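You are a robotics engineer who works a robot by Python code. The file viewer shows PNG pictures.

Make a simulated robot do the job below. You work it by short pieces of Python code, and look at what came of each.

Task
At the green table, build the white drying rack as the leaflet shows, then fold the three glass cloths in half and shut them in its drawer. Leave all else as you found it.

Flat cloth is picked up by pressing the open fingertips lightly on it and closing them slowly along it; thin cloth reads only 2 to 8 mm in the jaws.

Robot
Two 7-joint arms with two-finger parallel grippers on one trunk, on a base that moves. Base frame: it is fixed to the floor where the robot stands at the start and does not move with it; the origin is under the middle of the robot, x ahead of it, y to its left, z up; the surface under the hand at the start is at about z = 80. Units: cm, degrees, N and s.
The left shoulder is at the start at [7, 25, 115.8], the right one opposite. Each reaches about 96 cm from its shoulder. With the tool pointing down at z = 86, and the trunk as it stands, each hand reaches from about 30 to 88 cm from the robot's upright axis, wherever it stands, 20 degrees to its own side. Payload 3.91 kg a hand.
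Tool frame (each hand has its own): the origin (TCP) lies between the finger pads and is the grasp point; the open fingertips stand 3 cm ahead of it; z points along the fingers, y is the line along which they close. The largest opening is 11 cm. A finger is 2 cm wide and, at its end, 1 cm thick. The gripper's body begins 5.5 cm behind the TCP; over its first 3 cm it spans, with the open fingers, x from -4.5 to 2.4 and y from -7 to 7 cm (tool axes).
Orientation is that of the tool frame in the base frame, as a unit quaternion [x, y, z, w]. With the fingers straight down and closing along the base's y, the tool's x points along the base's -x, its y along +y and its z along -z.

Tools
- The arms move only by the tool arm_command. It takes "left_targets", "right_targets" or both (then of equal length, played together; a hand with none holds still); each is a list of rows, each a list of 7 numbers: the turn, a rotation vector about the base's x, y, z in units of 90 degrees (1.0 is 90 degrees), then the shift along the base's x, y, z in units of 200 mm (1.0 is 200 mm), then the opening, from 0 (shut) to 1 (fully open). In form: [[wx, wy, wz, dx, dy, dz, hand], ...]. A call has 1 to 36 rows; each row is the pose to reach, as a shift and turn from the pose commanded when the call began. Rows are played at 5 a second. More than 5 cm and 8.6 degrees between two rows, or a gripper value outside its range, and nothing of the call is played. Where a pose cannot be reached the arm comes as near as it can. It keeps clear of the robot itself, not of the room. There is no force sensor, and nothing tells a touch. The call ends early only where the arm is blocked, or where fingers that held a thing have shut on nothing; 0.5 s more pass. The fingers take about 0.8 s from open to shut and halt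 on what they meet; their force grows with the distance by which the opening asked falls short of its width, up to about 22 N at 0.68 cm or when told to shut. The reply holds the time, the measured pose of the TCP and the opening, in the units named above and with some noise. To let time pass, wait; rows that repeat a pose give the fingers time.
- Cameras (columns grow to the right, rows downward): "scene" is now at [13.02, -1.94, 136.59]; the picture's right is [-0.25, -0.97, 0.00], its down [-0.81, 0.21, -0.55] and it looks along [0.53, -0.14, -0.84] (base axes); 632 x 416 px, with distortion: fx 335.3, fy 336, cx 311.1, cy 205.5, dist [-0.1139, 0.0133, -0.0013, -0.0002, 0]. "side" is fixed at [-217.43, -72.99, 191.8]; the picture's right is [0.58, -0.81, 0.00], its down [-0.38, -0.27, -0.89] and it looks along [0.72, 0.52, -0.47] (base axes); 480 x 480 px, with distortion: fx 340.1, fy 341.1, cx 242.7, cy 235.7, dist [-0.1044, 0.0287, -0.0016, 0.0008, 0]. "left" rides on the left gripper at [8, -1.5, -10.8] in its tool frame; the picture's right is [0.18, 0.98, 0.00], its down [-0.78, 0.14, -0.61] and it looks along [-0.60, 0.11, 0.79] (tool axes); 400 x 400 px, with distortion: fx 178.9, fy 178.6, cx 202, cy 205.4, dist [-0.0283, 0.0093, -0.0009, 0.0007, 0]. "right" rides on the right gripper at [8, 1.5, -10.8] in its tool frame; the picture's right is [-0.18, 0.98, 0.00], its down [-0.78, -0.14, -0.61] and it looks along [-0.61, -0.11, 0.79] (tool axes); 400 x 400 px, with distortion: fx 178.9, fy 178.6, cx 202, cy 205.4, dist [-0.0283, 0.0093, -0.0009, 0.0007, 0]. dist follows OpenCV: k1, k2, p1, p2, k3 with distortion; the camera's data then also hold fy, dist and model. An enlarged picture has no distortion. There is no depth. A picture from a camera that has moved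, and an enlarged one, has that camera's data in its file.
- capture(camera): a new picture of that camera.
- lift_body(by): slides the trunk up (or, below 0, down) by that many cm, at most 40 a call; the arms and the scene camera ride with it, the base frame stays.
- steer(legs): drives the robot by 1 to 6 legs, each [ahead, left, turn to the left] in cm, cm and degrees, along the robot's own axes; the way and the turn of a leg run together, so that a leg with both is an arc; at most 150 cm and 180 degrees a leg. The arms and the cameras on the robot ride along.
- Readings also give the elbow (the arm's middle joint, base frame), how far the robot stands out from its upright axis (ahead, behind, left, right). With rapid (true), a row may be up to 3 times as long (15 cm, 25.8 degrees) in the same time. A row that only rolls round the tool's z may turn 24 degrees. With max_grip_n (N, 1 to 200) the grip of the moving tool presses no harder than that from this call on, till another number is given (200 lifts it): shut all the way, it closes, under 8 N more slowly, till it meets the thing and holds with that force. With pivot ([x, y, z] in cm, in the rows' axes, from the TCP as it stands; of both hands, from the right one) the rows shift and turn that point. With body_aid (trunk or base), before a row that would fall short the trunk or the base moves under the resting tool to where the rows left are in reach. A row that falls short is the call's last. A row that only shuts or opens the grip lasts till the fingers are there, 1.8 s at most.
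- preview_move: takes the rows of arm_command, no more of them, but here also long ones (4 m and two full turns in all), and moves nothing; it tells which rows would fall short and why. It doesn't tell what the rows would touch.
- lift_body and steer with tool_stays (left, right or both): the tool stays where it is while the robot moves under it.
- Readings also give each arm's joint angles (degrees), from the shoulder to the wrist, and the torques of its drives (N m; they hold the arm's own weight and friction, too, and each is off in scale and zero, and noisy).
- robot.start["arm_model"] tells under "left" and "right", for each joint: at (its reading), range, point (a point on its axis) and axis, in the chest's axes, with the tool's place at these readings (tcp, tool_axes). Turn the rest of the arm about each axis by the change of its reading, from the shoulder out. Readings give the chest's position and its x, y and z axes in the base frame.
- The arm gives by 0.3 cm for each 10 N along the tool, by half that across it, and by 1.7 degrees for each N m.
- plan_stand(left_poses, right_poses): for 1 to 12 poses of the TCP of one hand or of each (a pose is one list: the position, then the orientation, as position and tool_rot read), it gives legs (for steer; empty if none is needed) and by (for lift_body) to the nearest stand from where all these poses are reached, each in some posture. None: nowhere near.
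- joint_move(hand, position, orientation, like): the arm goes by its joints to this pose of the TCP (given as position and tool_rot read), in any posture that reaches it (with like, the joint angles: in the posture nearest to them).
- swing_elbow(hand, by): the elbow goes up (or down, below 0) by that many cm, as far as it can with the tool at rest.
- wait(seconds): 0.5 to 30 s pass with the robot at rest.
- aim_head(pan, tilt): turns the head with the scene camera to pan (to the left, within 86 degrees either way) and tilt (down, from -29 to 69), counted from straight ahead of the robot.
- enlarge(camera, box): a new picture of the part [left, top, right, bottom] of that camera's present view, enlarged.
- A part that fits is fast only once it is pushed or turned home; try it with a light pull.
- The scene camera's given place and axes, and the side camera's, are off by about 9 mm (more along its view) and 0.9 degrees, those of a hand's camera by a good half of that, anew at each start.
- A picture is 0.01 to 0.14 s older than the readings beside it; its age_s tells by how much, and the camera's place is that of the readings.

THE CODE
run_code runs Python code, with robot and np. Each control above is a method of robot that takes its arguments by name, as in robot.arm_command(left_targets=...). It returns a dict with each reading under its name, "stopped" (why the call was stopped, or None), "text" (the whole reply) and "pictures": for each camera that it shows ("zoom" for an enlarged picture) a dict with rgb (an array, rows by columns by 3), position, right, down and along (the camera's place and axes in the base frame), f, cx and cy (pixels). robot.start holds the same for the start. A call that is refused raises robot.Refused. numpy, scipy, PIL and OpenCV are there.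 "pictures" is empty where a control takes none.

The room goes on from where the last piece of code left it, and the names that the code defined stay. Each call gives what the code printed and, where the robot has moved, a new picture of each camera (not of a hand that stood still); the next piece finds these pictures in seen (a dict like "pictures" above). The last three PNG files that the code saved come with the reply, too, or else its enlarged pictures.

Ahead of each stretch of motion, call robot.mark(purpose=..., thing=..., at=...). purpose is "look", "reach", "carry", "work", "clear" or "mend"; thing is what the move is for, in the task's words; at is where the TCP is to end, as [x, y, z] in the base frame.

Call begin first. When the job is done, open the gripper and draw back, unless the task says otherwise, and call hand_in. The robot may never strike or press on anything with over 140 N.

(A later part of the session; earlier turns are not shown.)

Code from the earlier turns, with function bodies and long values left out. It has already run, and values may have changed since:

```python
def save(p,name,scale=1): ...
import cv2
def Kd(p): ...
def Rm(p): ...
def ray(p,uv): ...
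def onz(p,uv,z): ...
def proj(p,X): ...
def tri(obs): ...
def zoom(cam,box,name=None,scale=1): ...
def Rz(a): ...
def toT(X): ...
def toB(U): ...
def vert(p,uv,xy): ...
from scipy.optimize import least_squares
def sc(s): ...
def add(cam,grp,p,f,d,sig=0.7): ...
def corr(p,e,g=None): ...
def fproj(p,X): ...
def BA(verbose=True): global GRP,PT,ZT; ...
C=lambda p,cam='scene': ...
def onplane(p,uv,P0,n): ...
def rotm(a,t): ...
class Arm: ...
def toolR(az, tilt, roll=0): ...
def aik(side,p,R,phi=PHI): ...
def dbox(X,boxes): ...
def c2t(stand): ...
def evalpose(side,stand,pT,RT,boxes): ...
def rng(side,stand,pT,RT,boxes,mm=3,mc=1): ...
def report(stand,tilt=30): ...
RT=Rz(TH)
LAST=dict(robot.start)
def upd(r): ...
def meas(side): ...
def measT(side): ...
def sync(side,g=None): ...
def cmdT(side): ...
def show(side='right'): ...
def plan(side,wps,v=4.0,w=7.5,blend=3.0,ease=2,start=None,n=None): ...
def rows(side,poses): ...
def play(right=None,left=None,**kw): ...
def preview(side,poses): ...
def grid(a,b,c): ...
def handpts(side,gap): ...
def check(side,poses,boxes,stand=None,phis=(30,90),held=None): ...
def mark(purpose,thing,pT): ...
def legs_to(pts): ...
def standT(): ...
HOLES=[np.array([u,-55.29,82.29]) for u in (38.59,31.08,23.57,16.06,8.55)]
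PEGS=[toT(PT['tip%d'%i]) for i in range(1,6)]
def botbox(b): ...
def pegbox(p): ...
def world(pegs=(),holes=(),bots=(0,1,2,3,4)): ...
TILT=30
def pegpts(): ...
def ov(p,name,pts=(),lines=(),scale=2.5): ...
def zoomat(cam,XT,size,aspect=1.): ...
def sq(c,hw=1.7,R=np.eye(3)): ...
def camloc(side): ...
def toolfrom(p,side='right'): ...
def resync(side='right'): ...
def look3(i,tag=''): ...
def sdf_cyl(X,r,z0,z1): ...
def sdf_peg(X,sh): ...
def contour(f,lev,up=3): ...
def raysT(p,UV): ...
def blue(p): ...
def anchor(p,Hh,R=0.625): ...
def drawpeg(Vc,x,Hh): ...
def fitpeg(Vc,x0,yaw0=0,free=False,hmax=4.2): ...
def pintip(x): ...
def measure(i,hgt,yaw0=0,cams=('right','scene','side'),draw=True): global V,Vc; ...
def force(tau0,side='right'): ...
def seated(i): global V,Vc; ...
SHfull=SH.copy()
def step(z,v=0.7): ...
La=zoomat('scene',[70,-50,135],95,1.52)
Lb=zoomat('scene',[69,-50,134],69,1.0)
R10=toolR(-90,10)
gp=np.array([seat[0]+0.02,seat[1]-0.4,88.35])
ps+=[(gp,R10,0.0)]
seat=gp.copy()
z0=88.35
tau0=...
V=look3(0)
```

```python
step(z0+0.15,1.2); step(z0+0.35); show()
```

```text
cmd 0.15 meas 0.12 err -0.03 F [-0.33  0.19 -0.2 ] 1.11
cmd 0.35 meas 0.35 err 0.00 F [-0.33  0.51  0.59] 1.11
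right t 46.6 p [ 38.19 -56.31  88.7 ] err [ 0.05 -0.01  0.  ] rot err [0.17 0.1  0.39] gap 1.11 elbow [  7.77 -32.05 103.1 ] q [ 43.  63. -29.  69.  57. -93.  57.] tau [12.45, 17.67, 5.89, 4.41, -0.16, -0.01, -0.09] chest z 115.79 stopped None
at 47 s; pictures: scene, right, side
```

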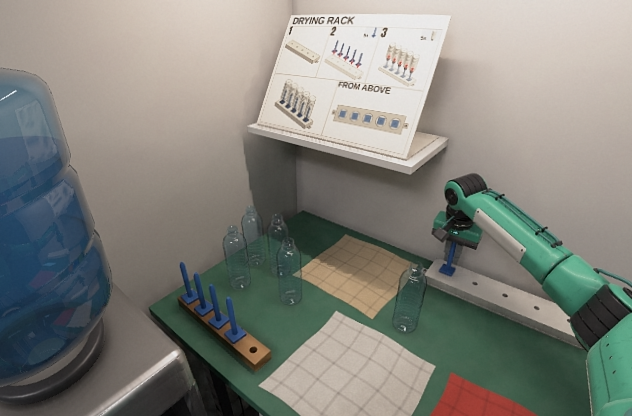

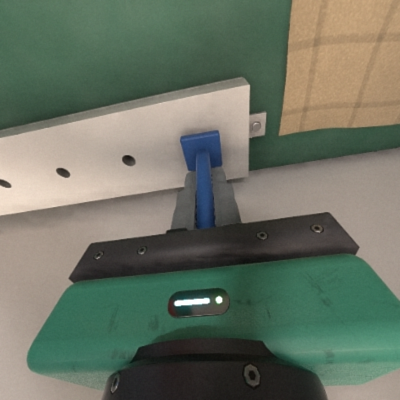

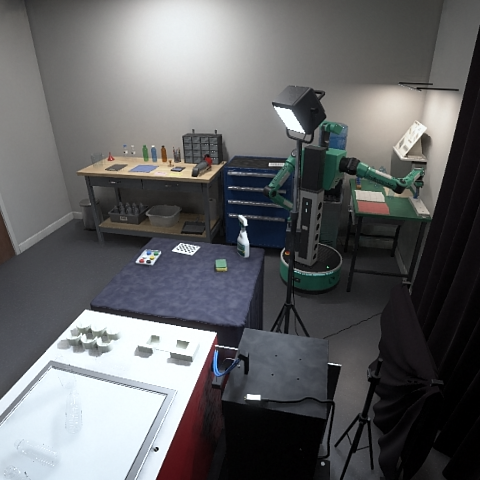

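```python
step(z0-3.3,0.9); show()
if not LAST['stopped']:
    step(z0+0.3,1.4)
```

```text
cmd -3.30 meas -0.01 err 3.29 F [  2.1    4.46 -47.46] 1.11
right t 47.8 p [ 38.18 -56.29  88.34] err [0.03 0.01 3.29] rot err [0.17 0.08 0.24] gap 1.11 elbow [  8.2  -32.1  103.08] q [ 44.  63. -30.  67.  57. -92.  56.] tau [-10.53, -5.12, -7.54, -4.92, 1.86, -1.15, 0.17] chest z 115.85 stopped None
cmd 0.30 meas 0.27 err -0.03 F [ 0.14 -1.57 -0.99] 1.11
at 49 s; pictures: scene, side
```

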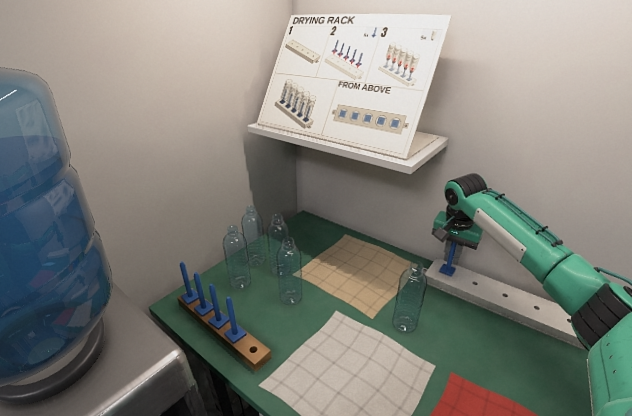

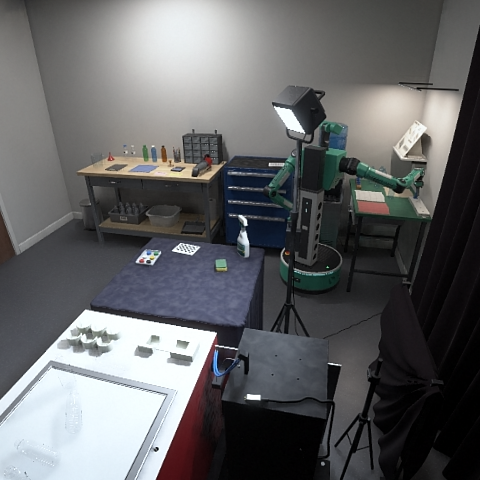

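```python
POFF=np.array([0.35,-0.27,0]); PYAW=[-1,-1.5,4,1.5,-2]
def pegpre(i,back=7.0):
    Rp=toolR(PYAW[i],TILT); g=PEGS[i]+POFF; g[2]=89.55; return g,Rp,g-Rp[:,2]*back
ps=plan('right',[([seat[0],seat[1],z0-0.5],None,None)],v=.7,ease=.5); ps+=plan('right',[([seat[0],seat[1],z0],None,None)],start=ps[-1],ease=0)
play(right=ps)
g,Rp,pre=pegpre(1)
ps=plan('right',[(None,None,0.3)],ease=0); ps+=[ps[-1]]
ps+=plan('right',[(seat+[0,0.8,5],toolR(-90,16),None,2.5),([36.5,-50.5,97.5],toolR(-88,TILT),None),([28,-45,97],toolR(-78,TILT),None),([29,-31,96],toolR(-58,TILT),None),([45,-17,96],toolR(-26,TILT),None),(pre+[-4,-1,0.5],Rp,0.35),(pre,Rp,0.35,3)],start=ps[-1],v=4.6)
check('right',ps[4:],world(pegs=range(1,5),holes=[0]),phis=(50,85)); print(preview('right',ps))
for p,R,g_ in ps[:8]: print(p,g_,np.round(R.T@(HOLES[0]+[-.44,-.6,11.1]-p),1))
```

```text
19 rows {'fing': (0.0, 'h1', 1), 'body': (4.2, 'wall', 0), 'cam': (2.5, 'b1', 2), 'wrist': (4.4, 'shelf', 0), 'arm': (4.4, 50, 10), 'lim': (6, 10)}
every row is in reach
[ 38.15 -56.3   88.35] 0.3 [-0.5  0.  -5. ]
[ 38.15 -56.3   88.35] 0.3 [-0.5  0.  -5. ]
[ 38.15 -56.2   88.98] 0.3 [-0.5  0.  -4.4]
[ 38.15 -55.91  90.82] 0.3 [-0.6  0.  -2.5]
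[ 37.93 -54.96  93.22] 0.3 [-0.9  0.2  0.1]
[ 37.28 -52.91  95.49] 0.3 [-1.9  0.8  3.1]
[ 35.51 -50.31  96.96] 0.3 [-3.1  2.4  5.9]
[ 32.48 -47.9   97.26] 0.3 [-5.5  4.7  7.7]
at 50 s; pictures: scene, side
```

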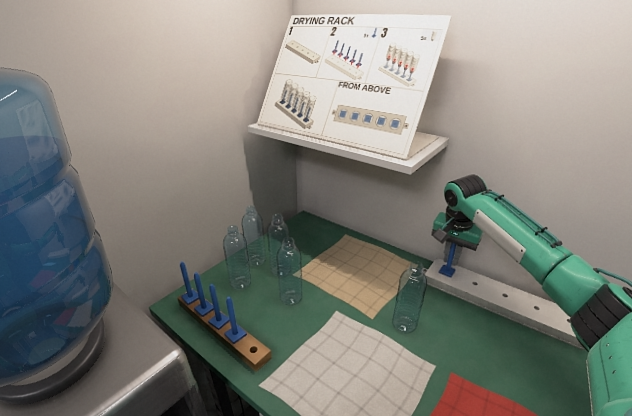

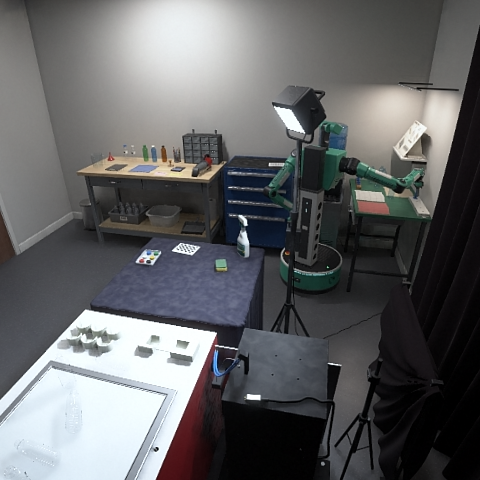

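```python
mark('reach','second peg',g); play(right=ps); show()
def locpeg(i):
    P=zoom('right',[130,70,290,230]); pc=C(P,'right'); t=PEGS[i]+POFF
    bl=blue(pc); lev=(np.percentile(bl[bl>15],40)+np.median(bl))/2; U,n=contour(bl,lev); o,d=raysT(pc,U)
    X=o+d*((82.3-o[2])/d[:,2])[:,None]; ok=(np.abs(X[:,1]-t[1])<2.6)&(X[:,0]>t[0]-2.8)&(X[:,0]<t[0]+1.6); d=d[ok][::3]; tt=(82.3-o[2])/d[:,2]; ts=np.linspace(-2.5,2.5,101)
    sh=SHfull.copy(); sh[2]=.01
    f=lambda x:sdf_peg((o+d[:,None]*(tt[:,None]+ts)[...,None]-[x[0],x[1],82.0])@Rz(np.radians(x[2])),sh).min(1)
    x=np.array([t[0],t[1],PYAW[i]])
    for sg in(.2,.04): x=least_squares(lambda x:f(x)/sg,x,loss='cauchy',x_scale=[.1,.1,1]).x
    print('peg at',x,'vs',t[:2],'res',np.median(np.abs(f(x))))
    c=np.array([x[0],x[1],82.0]); ov(pc,'a.png',pts=[c+[0,0,11.07]],lines=[sq(c+[0,0,.77],1.72,Rz(np.radians(x[2])))],scale=2); return x
xp=locpeg(1)
```

```text
right t 55.9 p [64.19 -8.01 95.6 ] err [ 0.05 -0.06 -0.01] rot err [-0.29 -0.02  0.42] gap 3.9 elbow [ 25.93 -25.42  96.8 ] q [ 53.  35. -48. 111.  49. -91.  32.] tau [16.14, 3.63, 5.41, 3.3, -0.29, 0.41, -0.08] chest z 115.77 stopped None
peg at [67.7  -8.23 -5.75] vs [67.64 -8.05] res 0.01662473273115444
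at 56 s; pictures: scene, right, side, a.png
```

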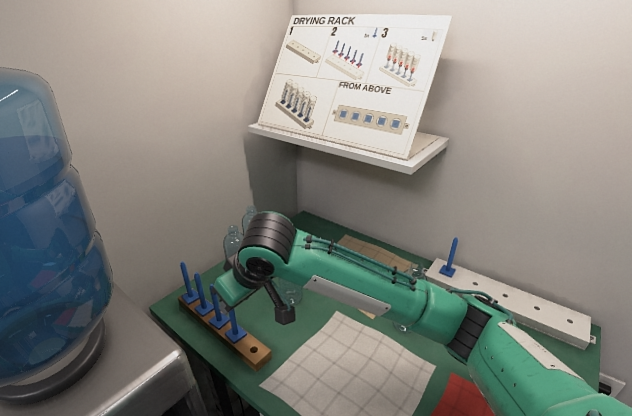

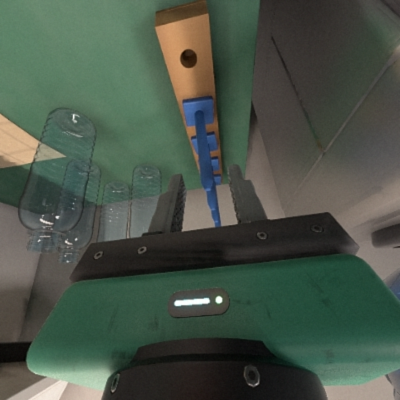

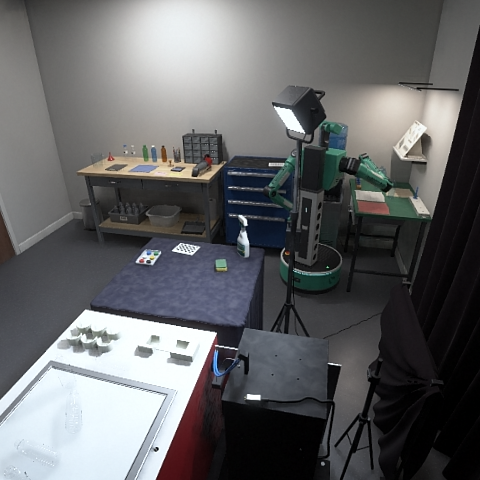

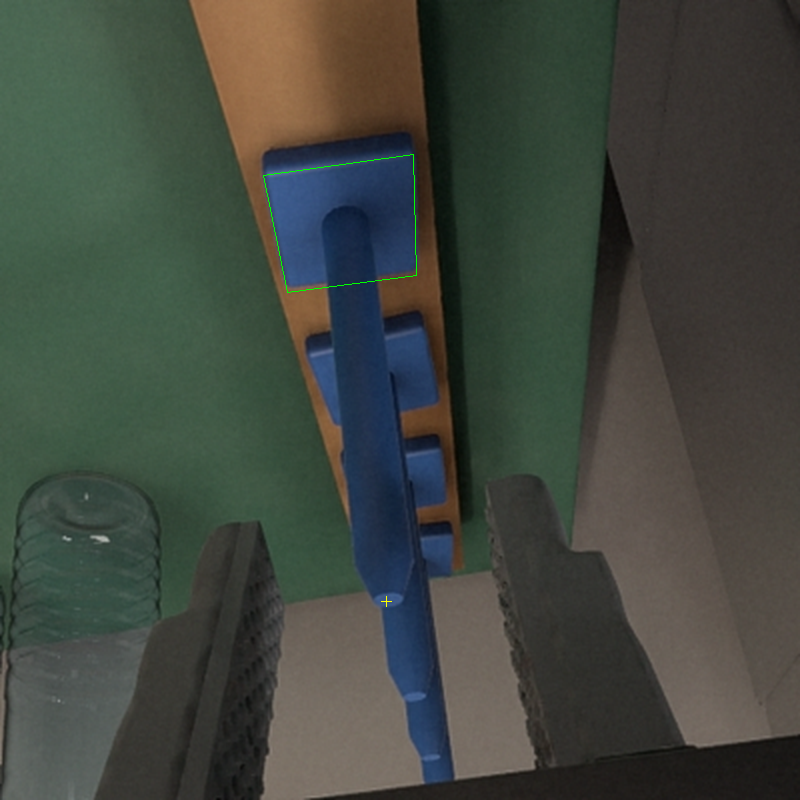

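```python
HOFF=np.array([-0.46,-0.61,0]); ORD=['first','second','third','fourth','fifth']
def pick_carry(i,xp):
    g=np.array([xp[0]-0.03,xp[1]+0.06,89.55]); Rp=toolR(xp[2],TILT)
    ps=plan('right',[(g,Rp,0.3)],v=2.2); ps+=[(g,Rp,0.0)]
    mark('reach',ORD[i]+' peg',g); play(right=ps); show()
    assert 0.9<LAST['right_finger_gap']<1.3
    hv=HOLES[i]+HOFF; hv[2]=89.95+3.1; Rh=toolR(-90,TILT)
    ps=plan('right',[(g+[0,0,3.2],None,None)],v=1.6,ease=1)
    um=min(28,HOLES[i][0]+6); 
    w=[(g+[-1,0,5],None,None,2.5),([46-i,-18,95.5],toolR(-28,TILT),None),([um,-33-i,95.5],toolR(-64,TILT),None),([min(um,HOLES[i][0]),-49,95.5],toolR(-86,TILT),None),(hv,Rh,None,3)]
    ps=plan('right',[(g+[0,0,4.5],None,None,1.6)]+w[1:],v=4.4)
    check('right',ps[4:],world(pegs=range(i+1,5),holes=range(i)),phis=(50,85),held=pegpts()); t=preview('right',ps); print(t); assert 'every' in t
    print([np.round(p-g,2) for p,_,_ in ps[:5]])
    mark('carry',ORD[i]+' peg',hv); play(right=ps); show()
pick_carry(1,xp)
x=measure(1,3.1)
```

```text
right t 57.8 p [67.68 -8.17 89.52] err [ 0.01 -0.01 -0.03] rot err [-0.47  0.11  0.52] gap 1.11 elbow [ 27.   -23.35  94.41] q [ 50.  31. -52. 103.  42. -85.  33.] tau [16.71, 2.27, 6.15, 4.65, -0.38, 0.3, -0.1] chest z 115.77 stopped None
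18 rows {'fing': (2.8, 'b1', 8), 'body': (4.2, 'b1', 12), 'cam': (5.5, 'b1', 16), 'wrist': (8.4, 'wall', 17), 'held': (1.0, 'rack', 17), 'arm': (4.2, 50, 7), 'lim': (8, 7)}
every row is in reach
[array([0.  , 0.  , 0.41]), array([0.  , 0.  , 1.53]), array([-0.03, -0.01,  3.12]), array([-1.35, -0.58,  4.28]), array([-4.62, -2.  ,  4.8 ])]
right t 63.2 p [ 30.65 -55.93  93.03] err [ 0.03 -0.03 -0.02] rot err [-0.05  0.22  0.22] gap 1.11 elbow [ -3.36 -31.77 111.4 ] q [ 23.  83. -26.  92.  55. -78.  73.] tau [9.11, 22.05, 7.21, 1.2, -0.63, -0.01, -0.14] chest z 115.76 stopped None
right [ 30.73 -55.94   0.67] scene [ 30.94 -55.31   0.69] side [ 31.05 -55.27   0.73] fit [ 30.98 -55.37  85.32   0.52  -0.04  -0.18] median res [0.018, 0.014, 0.036] [260, 260, 260]
tip offset [-0.09 -0.07  1.09] flange offset [-0.1  -0.08  3.03]
at 63 s; pictures: scene, right, side, a.png
```

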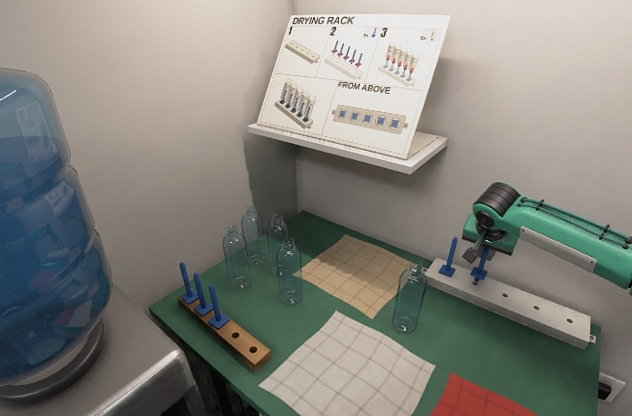

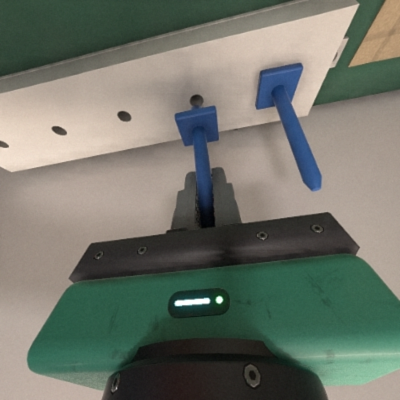

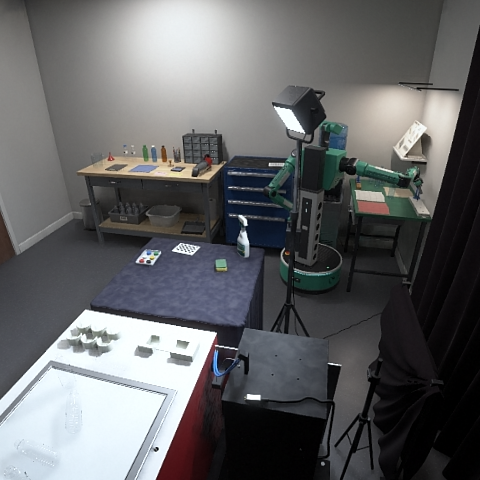

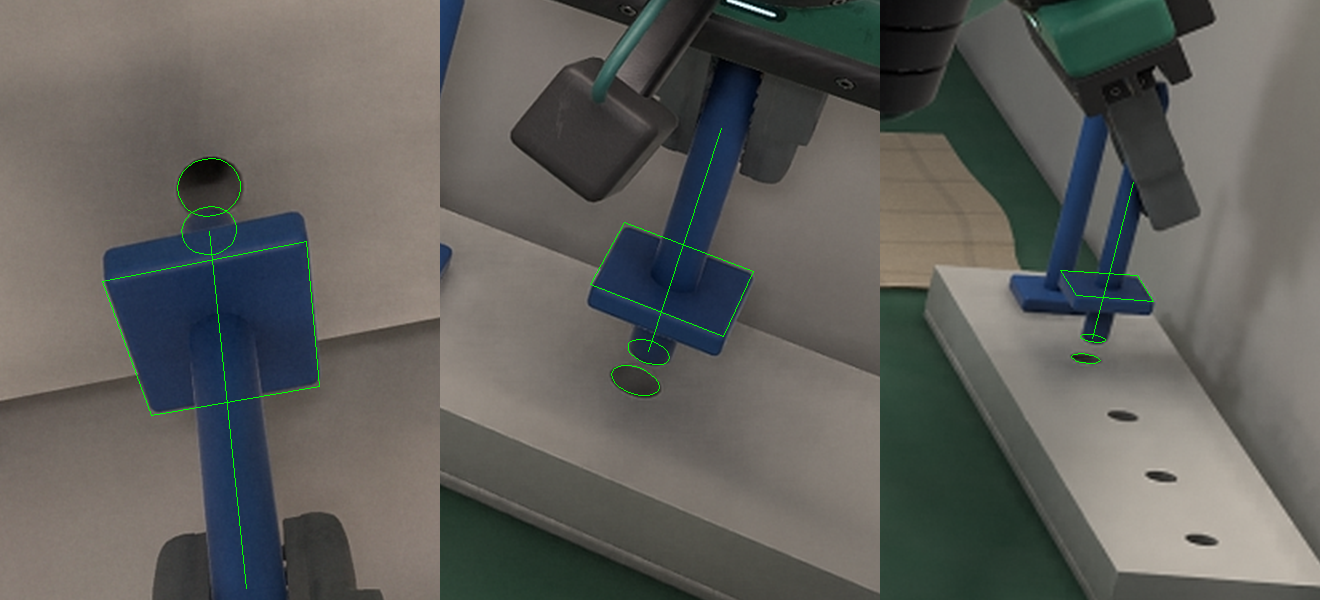

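```python
def insert(i,x,over=1.0):
    global seat,z0,tau0
    tau0=np.array(LAST['right_joint torques']); d=(pintip(x)+x[:3])/2-HOLES[i]; p,R,g_=cmdT('right'); seat=p-[d[0],d[1],x[2]-HOLES[i][2]-0.06]; z0=seat[2]
    mark('work',ORD[i]+' peg, pressed into the rack',seat)
    ps=plan('right',[([seat[0],seat[1],p[2]-0.35],None,None,.5),(seat-[0,0,over],None,None)],v=0.65,ease=1); play(right=ps); show(); print('F',force(tau0),'above seat',measT('right')[0][2]-z0)
insert(1,x)
step(z0+0.25)
V=look3(1); save(V['scene'],'a.png',1.2)
```

```text
right t 65.0 p [ 30.77 -55.83  90.04] err [ 0.05 -0.01  0.96] rot err [-0.43  0.14  0.28] gap 1.11 elbow [ -3.1  -31.66 110.11] q [ 21.  82. -27.  91.  53. -75.  75.] tau [1.79, 14.3, 2.05, -0.25, 0.72, -0.29, -0.09] chest z 115.78 stopped None
F [  0.71  -0.9  -15.59] above seat -0.04437642395343744
cmd 0.25 meas 0.24 err -0.01 F [0.47 0.14 0.36] 1.11
at 66 s; pictures: scene, right, side, a.png
```

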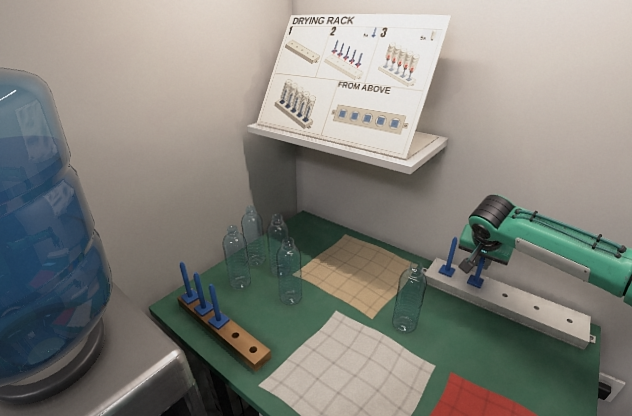

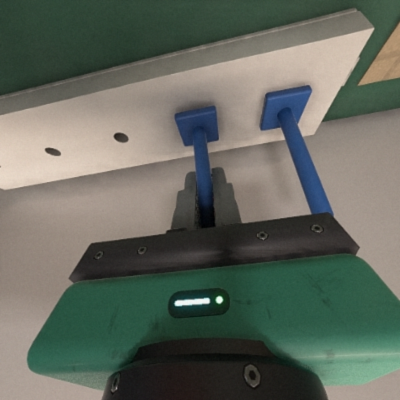

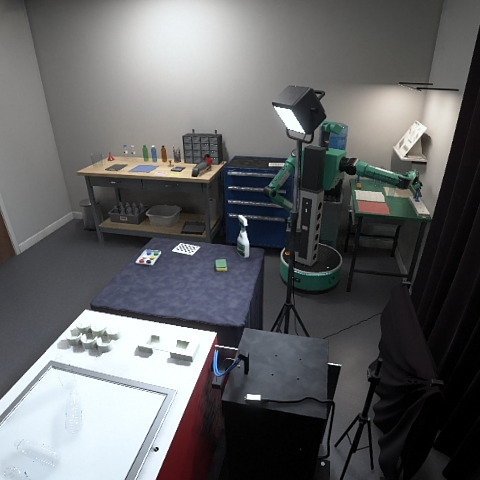

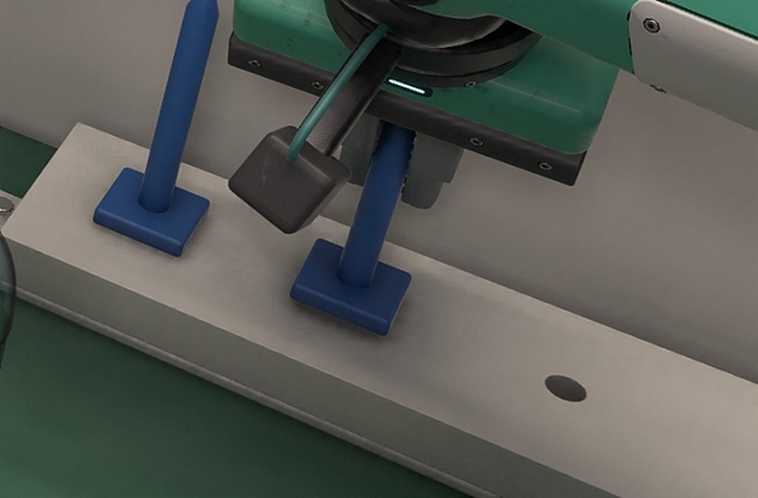

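```python
def leave_to(i,reseat=False):
    "let go of peg i-1 and go to the approach of peg i"
    s=np.array([seat[0],seat[1],z0-0.05])
    if reseat: ps=plan('right',[(s-[0,0,.35],None,None)],v=.7,ease=0)
    else: ps=[]
    ps+=plan('right',[(s,None,None)],v=1.2,ease=0,start=ps[-1] if ps else None)
    ps+=[(s,ps[-1][1],0.3)]
    mark('clear',ORD[i-1]+' peg',s); play(right=ps)
    g,Rp,pre=pegpre(i); um=min(28,s[0]+5)
    ps=plan('right',[(s+[0,3.2,4.2],None,None,2.5),([min(um,s[0]),-47,95.5],toolR(-84,TILT),None),([um,-33-i,95.5],toolR(-60,TILT),None),([46-i,-18,95.5],toolR(-26,TILT),None),(pre+[-4,-1,0.3],Rp,0.33),(pre,Rp,0.33,3)],v=4.6)
    check('right',ps[3:],world(pegs=range(i,5),holes=range(i)),phis=(50,85)); t=preview('right',ps); print(t); assert 'every' in t
    print([np.round(R.T@(s+[0,0,3.5]-p),1) for p,R,_ in ps[:5]])
    mark('reach',ORD[i]+' peg',g); play(right=ps); show()
POFF=np.array([0.4,-0.36,0]); HOFF=np.array([-0.33,-0.54,0])
leave_to(2,True); xp=locpeg(2)
```

```text
18 rows {'fing': (0.8, 'p3', 17), 'body': (4.5, 'b1', 1), 'cam': (6.0, 'b1', 0), 'wrist': (9.8, 'b1', 0), 'arm': (3.5, 59, 16), 'lim': (8, 8)}
every row is in reach
[array([-1.8,  0. , -2.5]), array([-2. ,  0. , -0.8]), array([-2.8,  0.3,  1.7]), array([-4.8,  1.1,  4.3]), array([-7.9,  1. ,  6.7])]
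right t 72.0 p [69.86 -8.6  95.66] err [ 0.06 -0.05  0.05] rot err [-0.36 -0.1   0.14] gap 3.61 elbow [ 29.62 -23.27  96.7 ] q [ 56.  29. -47. 100.  50. -88.  21.] tau [17.77, 2.12, 5.81, 4.31, -0.29, 0.34, -0.08] chest z 115.79 stopped None
peg at [73.24 -8.34  2.42] vs [73.29 -8.3 ] res 0.009454289597226606
at 72 s; pictures: scene, right, side, a.png
```

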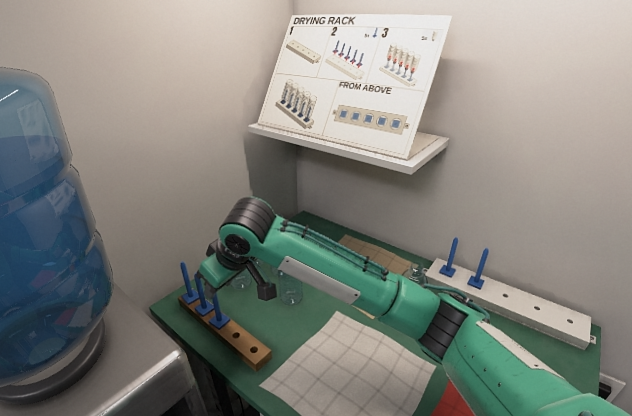

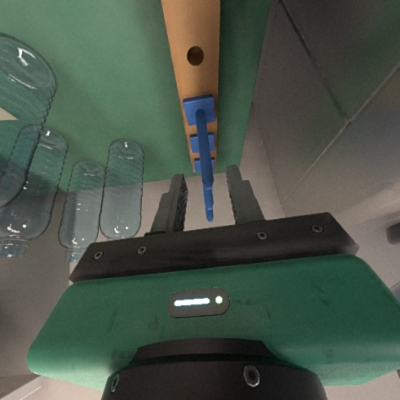

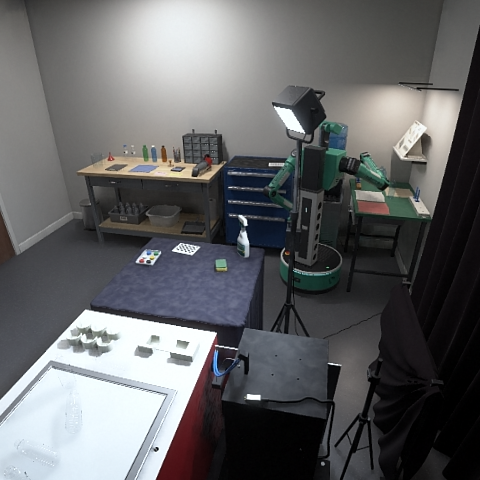

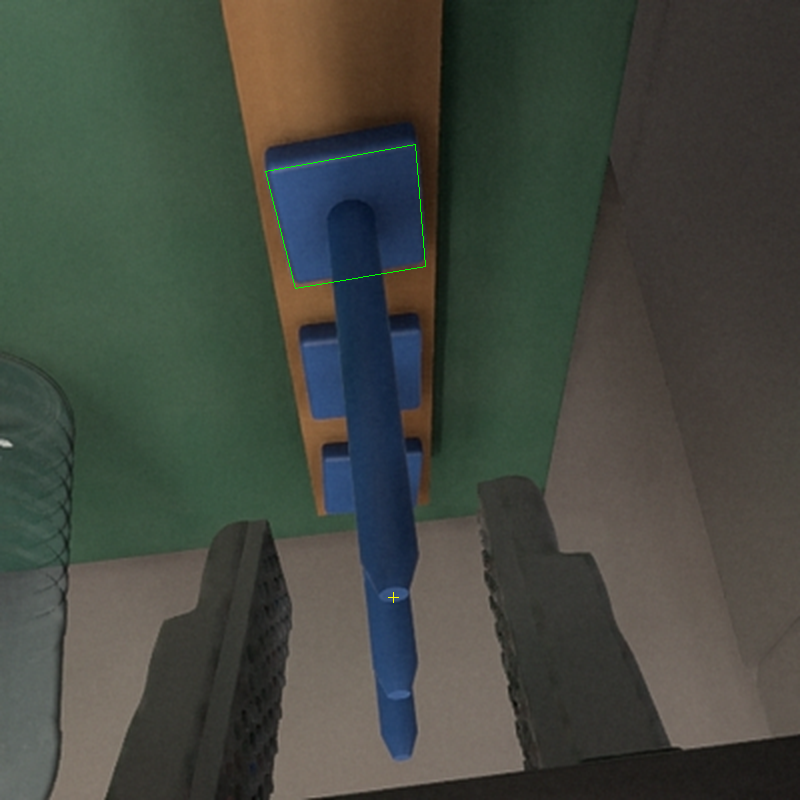

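```python
pick_carry(2,xp)
x=measure(2,3.1)
```

```text
right t 74.0 p [73.25 -8.35 89.49] err [ 0.04 -0.07 -0.06] rot err [-0.14  0.33  0.29] gap 1.11 elbow [ 30.64 -21.09  94.7 ] q [ 53.  25. -50.  92.  45. -82.  19.] tau [18.51, 2.25, 5.44, 4.48, -0.24, 0.32, 0.0] chest z 115.79 stopped None
19 rows {'fing': (2.7, 'b1', 9), 'body': (4.9, 'h2', 18), 'cam': (10.3, 'h2', 18), 'wrist': (8.4, 'wall', 18), 'held': (1.0, 'rack', 18), 'arm': (3.7, 59, 0), 'lim': (7, 7)}
every row is in reach
[array([0.  , 0.  , 0.41]), array([0. , 0. , 1.6]), array([-0.05, -0.02,  3.19]), array([-1.39, -0.46,  4.26]), array([-4.77, -1.59,  4.74])]
right t 79.5 p [ 23.25 -55.82  93.04] err [ 0.01  0.01 -0.01] rot err [-0.    0.19  0.49] gap 1.11 elbow [ -7.2  -29.74 123.  ] q [ 16. 102. -37.  97.  67. -59.  79.] tau [7.01, 23.06, 6.36, -1.8, -0.47, -0.06, -0.09] chest z 115.8 stopped None
right [ 23.26 -56.04   0.71] scene [ 23.43 -55.33   0.71] side [ 23.41 -55.29   0.75] fit [ 23.56 -55.29  85.24   0.54  -0.07   0.06] median res [0.017, 0.016, 0.051] [260, 260, 260]
tip offset [-0.    0.01  1.02] flange offset [-0.01 -0.    2.95]
at 80 s; pictures: scene, right, side, a.png
```

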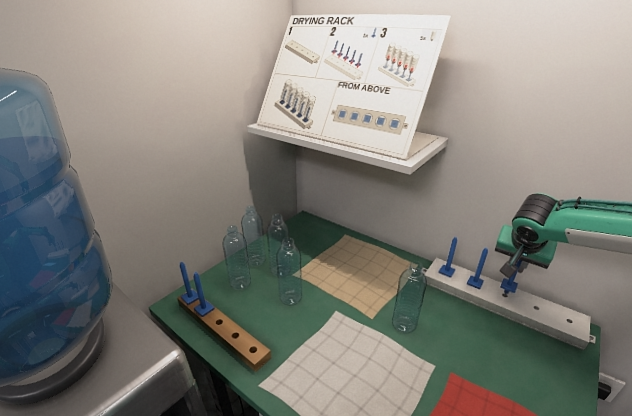

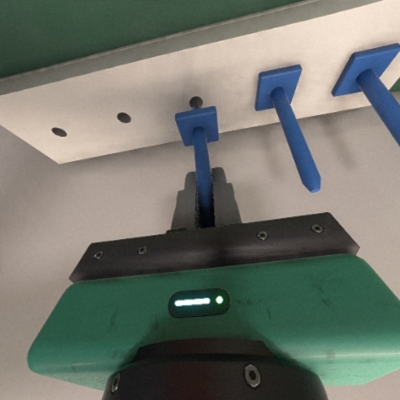

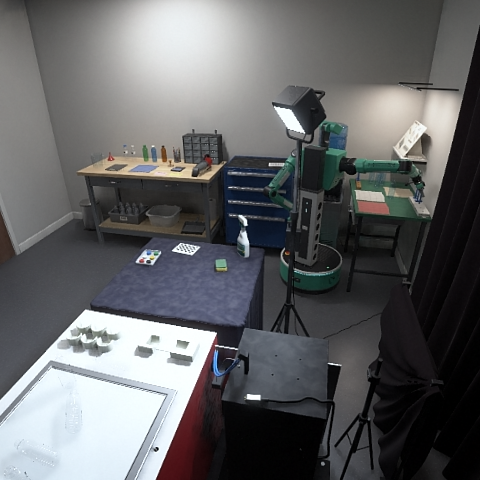

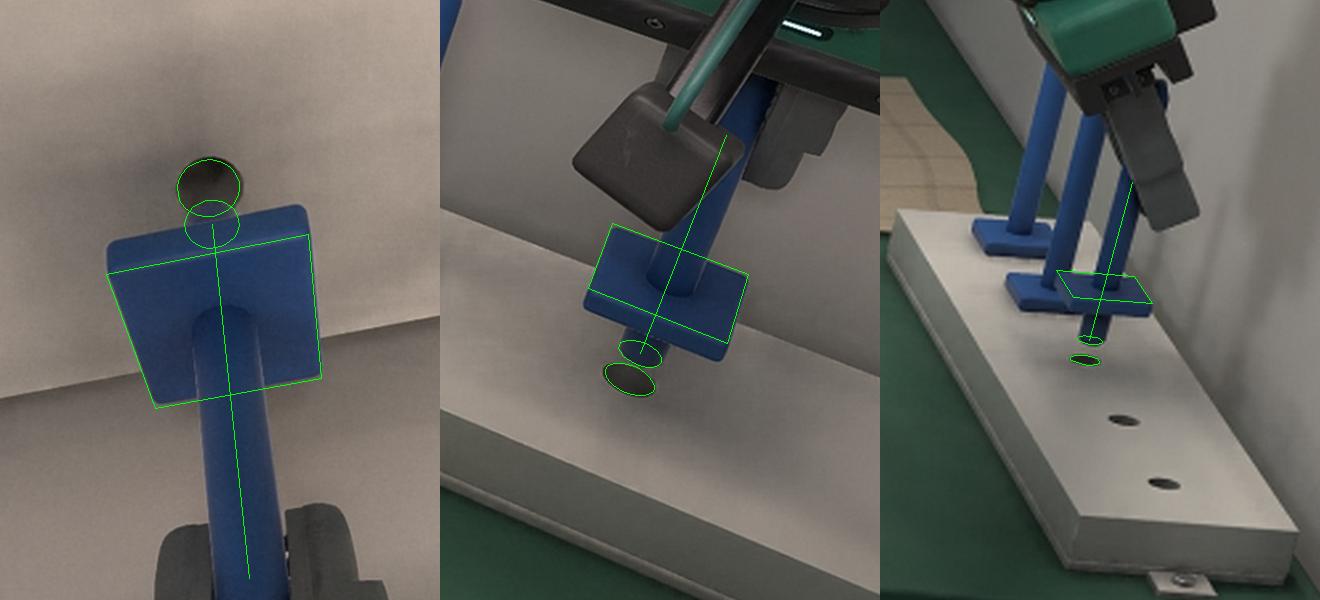

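```python
insert(2,x,0.9)
assert abs(measT('right')[0][2]-z0)<0.25
PYAW[3]=-1; PYAW[4]=-3
leave_to(3); xp=locpeg(3)
```

```text
right t 81.1 p [ 23.29 -55.82  90.16] err [0.04 0.02 0.9 ] rot err [-0.32  0.21  0.32] gap 1.11 elbow [ -6.73 -30.22 121.19] q [ 15.  99. -38.  96.  64. -57.  81.] tau [2.09, 15.73, 2.59, 0.19, 0.78, 0.06, 0.04] chest z 115.84 stopped None
F [  2.1    1.48 -12.28] above seat 0.0018387471555598722
19 rows {'fing': (0.9, 'p4', 18), 'body': (5.4, 'b2', 15), 'cam': (10.1, 'cooler', 18), 'wrist': (9.9, 'jug', 18), 'arm': (3.3, 59, 17), 'lim': (7, 8)}
every row is in reach
[array([-1.8,  0. , -2.4]), array([-2.1,  0. , -0.7]), array([-2.9,  0. ,  1.8]), array([-5.1, -0.6,  4.5]), array([-8. , -2.7,  6.8])]
right t 86.8 p [75.51 -8.3  95.66] err [0.13 0.1  0.05] rot err [-0.25  0.2   0.39] gap 3.61 elbow [ 34.04 -20.45  97.8 ] q [ 60.  22. -49.  89.  46. -87.  22.] tau [19.64, 1.31, 5.29, 4.52, -0.32, 0.29, -0.08] chest z 115.79 stopped None
peg at [78.81 -8.56 -1.56] vs [78.88 -8.45] res 0.013066250930440712
at 87 s; pictures: scene, right, side, a.png
```

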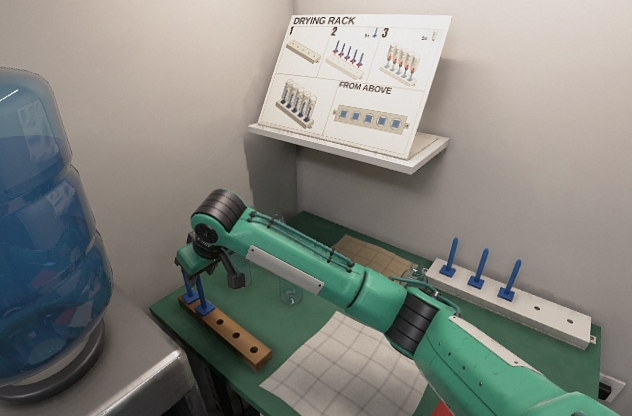

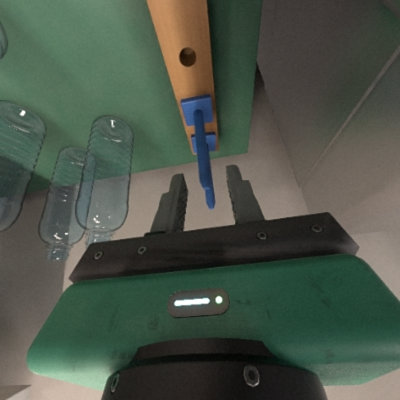

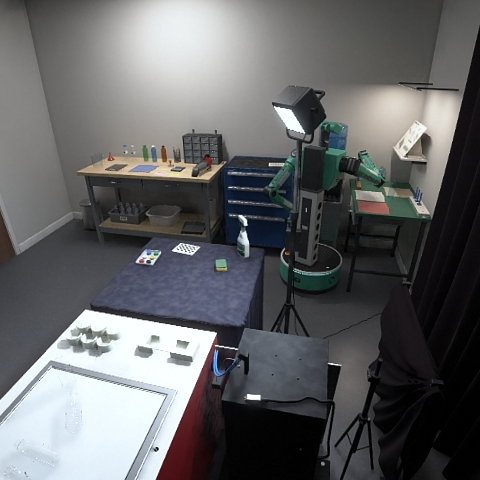

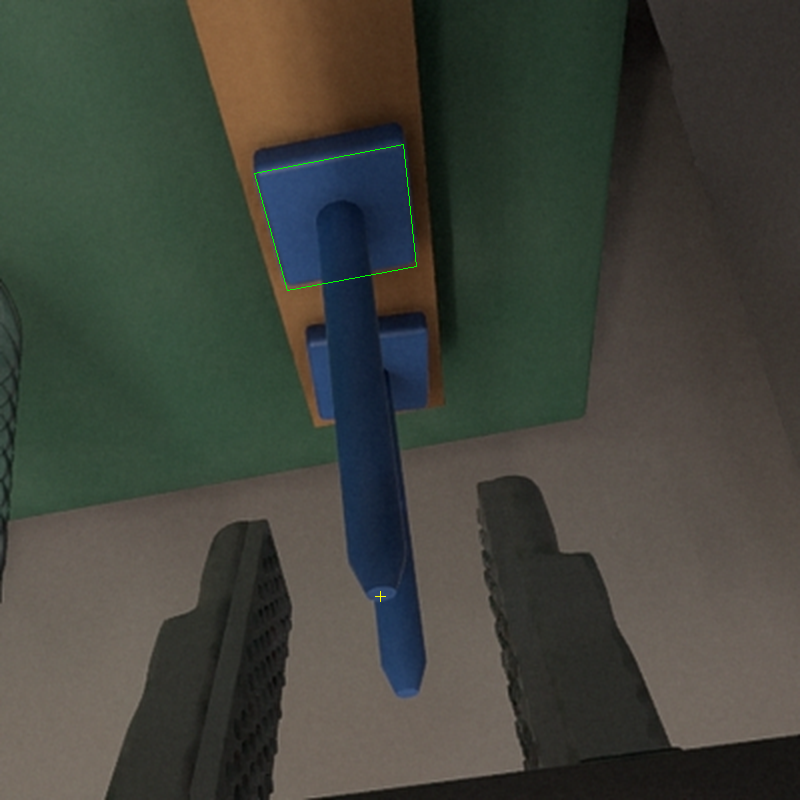

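```python
for i_,xy in ((3,xp),(4,(84.5,-8.7,-4))): check('right',[(np.array([xy[0],xy[1],89.55]),toolR(xy[2],TILT),.3)],world(),phis=(50,85))
pick_carry(3,xp)
x=measure(3,3.0)
```

```text
1 rows {'fing': (4.5, 'holder', 0), 'body': (2.3, 'b3', 0), 'cam': (9.9, 'cooler', 0), 'wrist': (8.1, 'b3', 0), 'arm': (4.0, 65, 0), 'lim': (49, 0)}
1 rows {'fing': (4.5, 'holder', 0), 'body': (2.3, 'b3', 0), 'cam': (9.4, 'cooler', 0), 'wrist': (6.4, 'b3', 0), 'arm': (7.4, 59, 0), 'lim': (41, 0)}
right t 89.5 p [78.79 -8.45 89.59] err [0.02 0.05 0.04] rot err [-0.18  0.33  0.37] gap 1.11 elbow [ 34.97 -18.23  96.1 ] q [ 57.  18. -50.  80.  42. -80.  20.] tau [18.71, 0.73, 5.05, 3.7, -0.21, 0.12, -0.15] chest z 115.8 stopped None
22 rows {'fing': (3.8, 'wall', 21), 'body': (4.5, 'b2', 2), 'cam': (10.3, 'h3', 21), 'wrist': (8.4, 'wall', 21), 'held': (1.0, 'rack', 21), 'arm': (3.2, 59, 0), 'lim': (5, 10)}
every row is in reach
[array([ 0.  , -0.  ,  0.37]), array([ 0.  , -0.  ,  1.52]), array([-0.01, -0.  ,  3.04]), array([-1.18, -0.31,  4.17]), array([-4.43, -1.18,  4.68])]
right t 95.7 p [ 15.71 -55.83  93.05] err [-0.02 -0.    0.  ] rot err [-0.03  0.04  0.54] gap 1.11 elbow [ -8.98 -26.78 129.39] q [ 19. 113. -52. 100.  73. -44.  78.] tau [4.03, 23.75, 5.73, -3.28, -0.5, 0.01, 0.0] chest z 115.8 stopped None
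right [ 15.7  -56.15   0.79] scene [ 15.91 -55.35   0.72] side [ 15.99 -55.28   0.77] fit [ 16.09 -55.16  85.05   1.15   0.17  -0.56] median res [0.025, 0.028, 0.067] [260, 260, 260]
tip offset [0.02 0.17 0.83] flange offset [0.03 0.13 2.76]
at 96 s; pictures: scene, right, side, a.png
```

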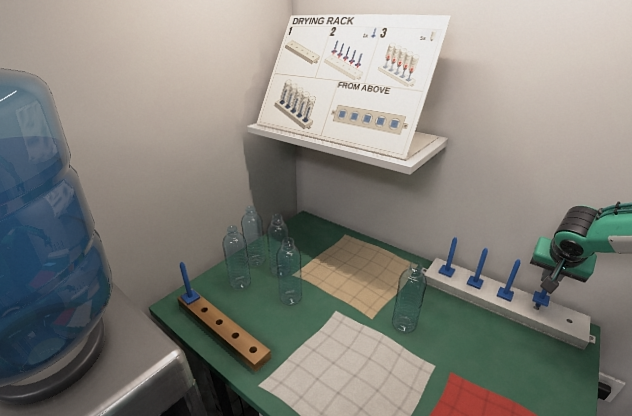

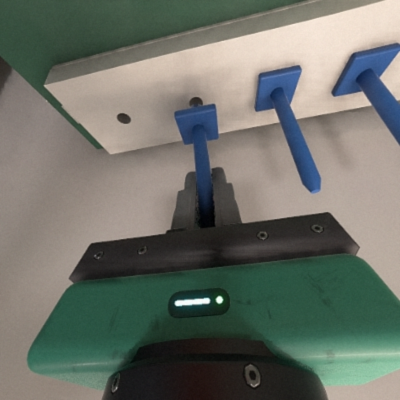

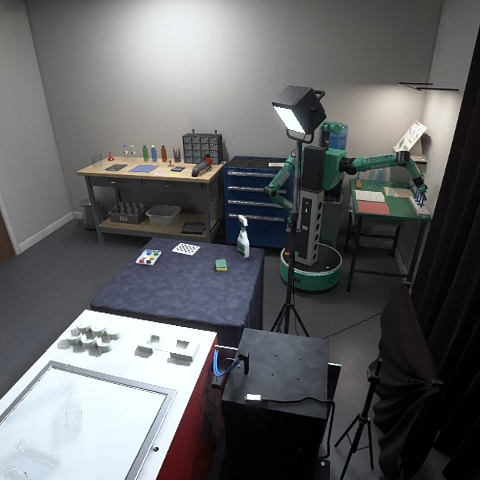

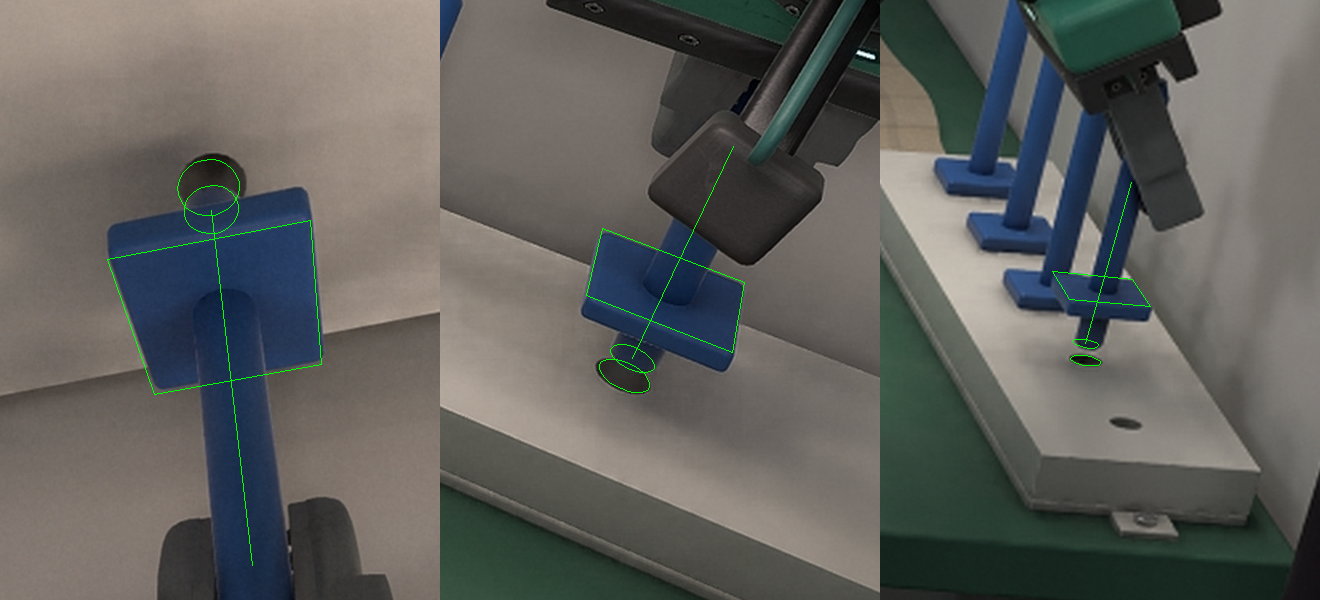

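```python
from scipy.ndimage import map_coordinates
_anchor0=anchor
def anchor(p,Hh,R=0.66):
    q,sol=_anchor0(p,Hh,R); g=cv2.GaussianBlur(p['rgb'].astype(np.float32).mean(2),(0,0),.7); nb=cv2.dilate((blue(p)>12).astype(np.uint8),np.ones((7,7))).astype(np.float32); c=sol[:2].copy()
    for it in range(3):
        an=np.radians(np.arange(0,360,6)); rr=np.linspace(.35,1.0,66); X=np.stack([c[0]+np.outer(np.cos(an),rr),c[1]+np.outer(np.sin(an),rr),np.full((len(an),len(rr)),Hh[2])],-1)
        uv=fproj(p,toB(X)); I=map_coordinates(g,[uv[...,1],uv[...,0]],order=3); B=map_coordinates(nb,[uv[...,1],uv[...,0]],order=1)
        D=np.gradient(I,axis=1); j=D.argmax(1); ok=(B[np.arange(len(an)),j]<.01)&(j>1)&(j<len(rr)-2)&(D.max(1)>.3*np.percentile(D.max(1),70)); E=X[np.arange(len(an)),j][ok,:2]
        s=least_squares(lambda x:(np.linalg.norm(E-x,axis=1)-R)/.03,c,loss='cauchy'); c=s.x
    o=toT(p['position']); e=np.r_[Hh[:2]-c,0]; v=Hh-o; v/=np.linalg.norm(v); e-=v*(e@v); q=dict(p); q['position']=p['position']+RT@e; return q,np.r_[c,np.median(np.linalg.norm(E-c,axis=1)),len(E)]
Vc={}
for k in V: Vc[k],sol=anchor(C(V[k],k),HOLES[3]); print(k,sol)
x=fitpeg(Vc,HOLES[3]+[0,0,2.9]); drawpeg(Vc,x,HOLES[3]); print(pintip(x)-HOLES[3],x[:3]-HOLES[3])
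```

```text
right [ 15.78 -56.07   0.67  38.  ]
scene [ 15.95 -55.31   0.67  44.  ]
side [ 16.11 -55.3    0.67  60.  ]
fit [ 16.03 -55.2   85.05   0.58  -0.01  -0.11] median res [0.015, 0.019, 0.058] [260, 260, 260]
[-0.03  0.11  0.83] [-0.03  0.09  2.76]
at 96 s; pictures: a.png
```

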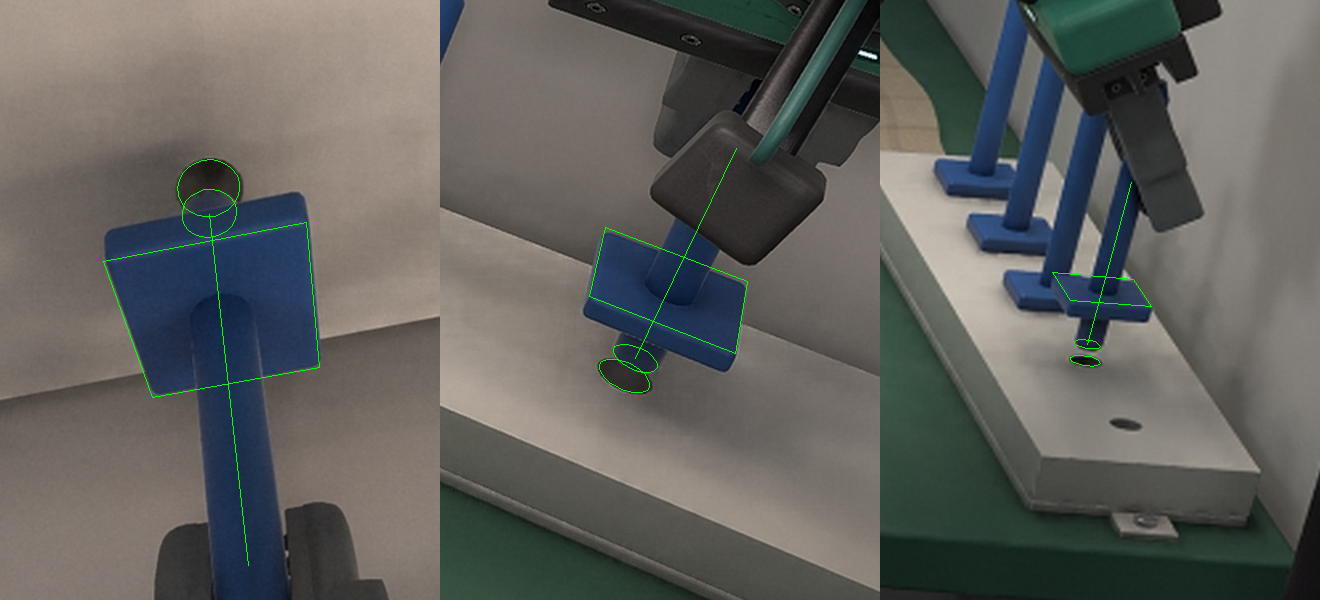

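```python
insert(3,x,0.9)
assert abs(measT('right')[0][2]-z0)<0.25
POFF=np.array([0.33,-0.5,0]); HOFF=np.array([-0.3,-0.68,0])
leave_to(4); xp=locpeg(4)
```

```text
right t 97.3 p [ 15.85 -55.92  90.35] err [0.08 0.   0.9 ] rot err [-0.36  0.08  0.46] gap 1.11 elbow [ -8.52 -27.77 127.58] q [ 18. 110. -53.  99.  69. -43.  81.] tau [0.11, 13.57, 1.16, 0.86, 0.69, -0.04, 0.1] chest z 115.84 stopped None
F [  2.05   2.28 -15.6 ] above seat 0.003255447815931234
21 rows {'fing': (0.8, 'p5', 20), 'body': (4.0, 'b3', 20), 'cam': (9.8, 'cooler', 20), 'wrist': (9.8, 'jug', 20), 'arm': (3.2, 59, 17), 'lim': (5, 9)}
every row is in reach
[array([-1.8,  0. , -2.4]), array([-2.1,  0. , -0.5]), array([-3.,  0.,  2.]), array([-5.5, -0.7,  4.7]), array([-8.2, -3. ,  6.7])]
right t 104.2 p [80.98 -8.57 95.54] err [ 0.02 -0.01 -0.07] rot err [-0.08  0.14  0.39] gap 3.61 elbow [ 37.89 -17.49  99.32] q [ 63.  16. -49.  76.  44. -84.  20.] tau [21.0, 0.38, 5.28, 5.15, -0.33, 0.36, -0.07] chest z 115.75 stopped None
peg at [84.36 -8.73 -5.57] vs [84.46 -8.74] res 0.01118373409643697
at 104 s; pictures: scene, right, side, a.png
```

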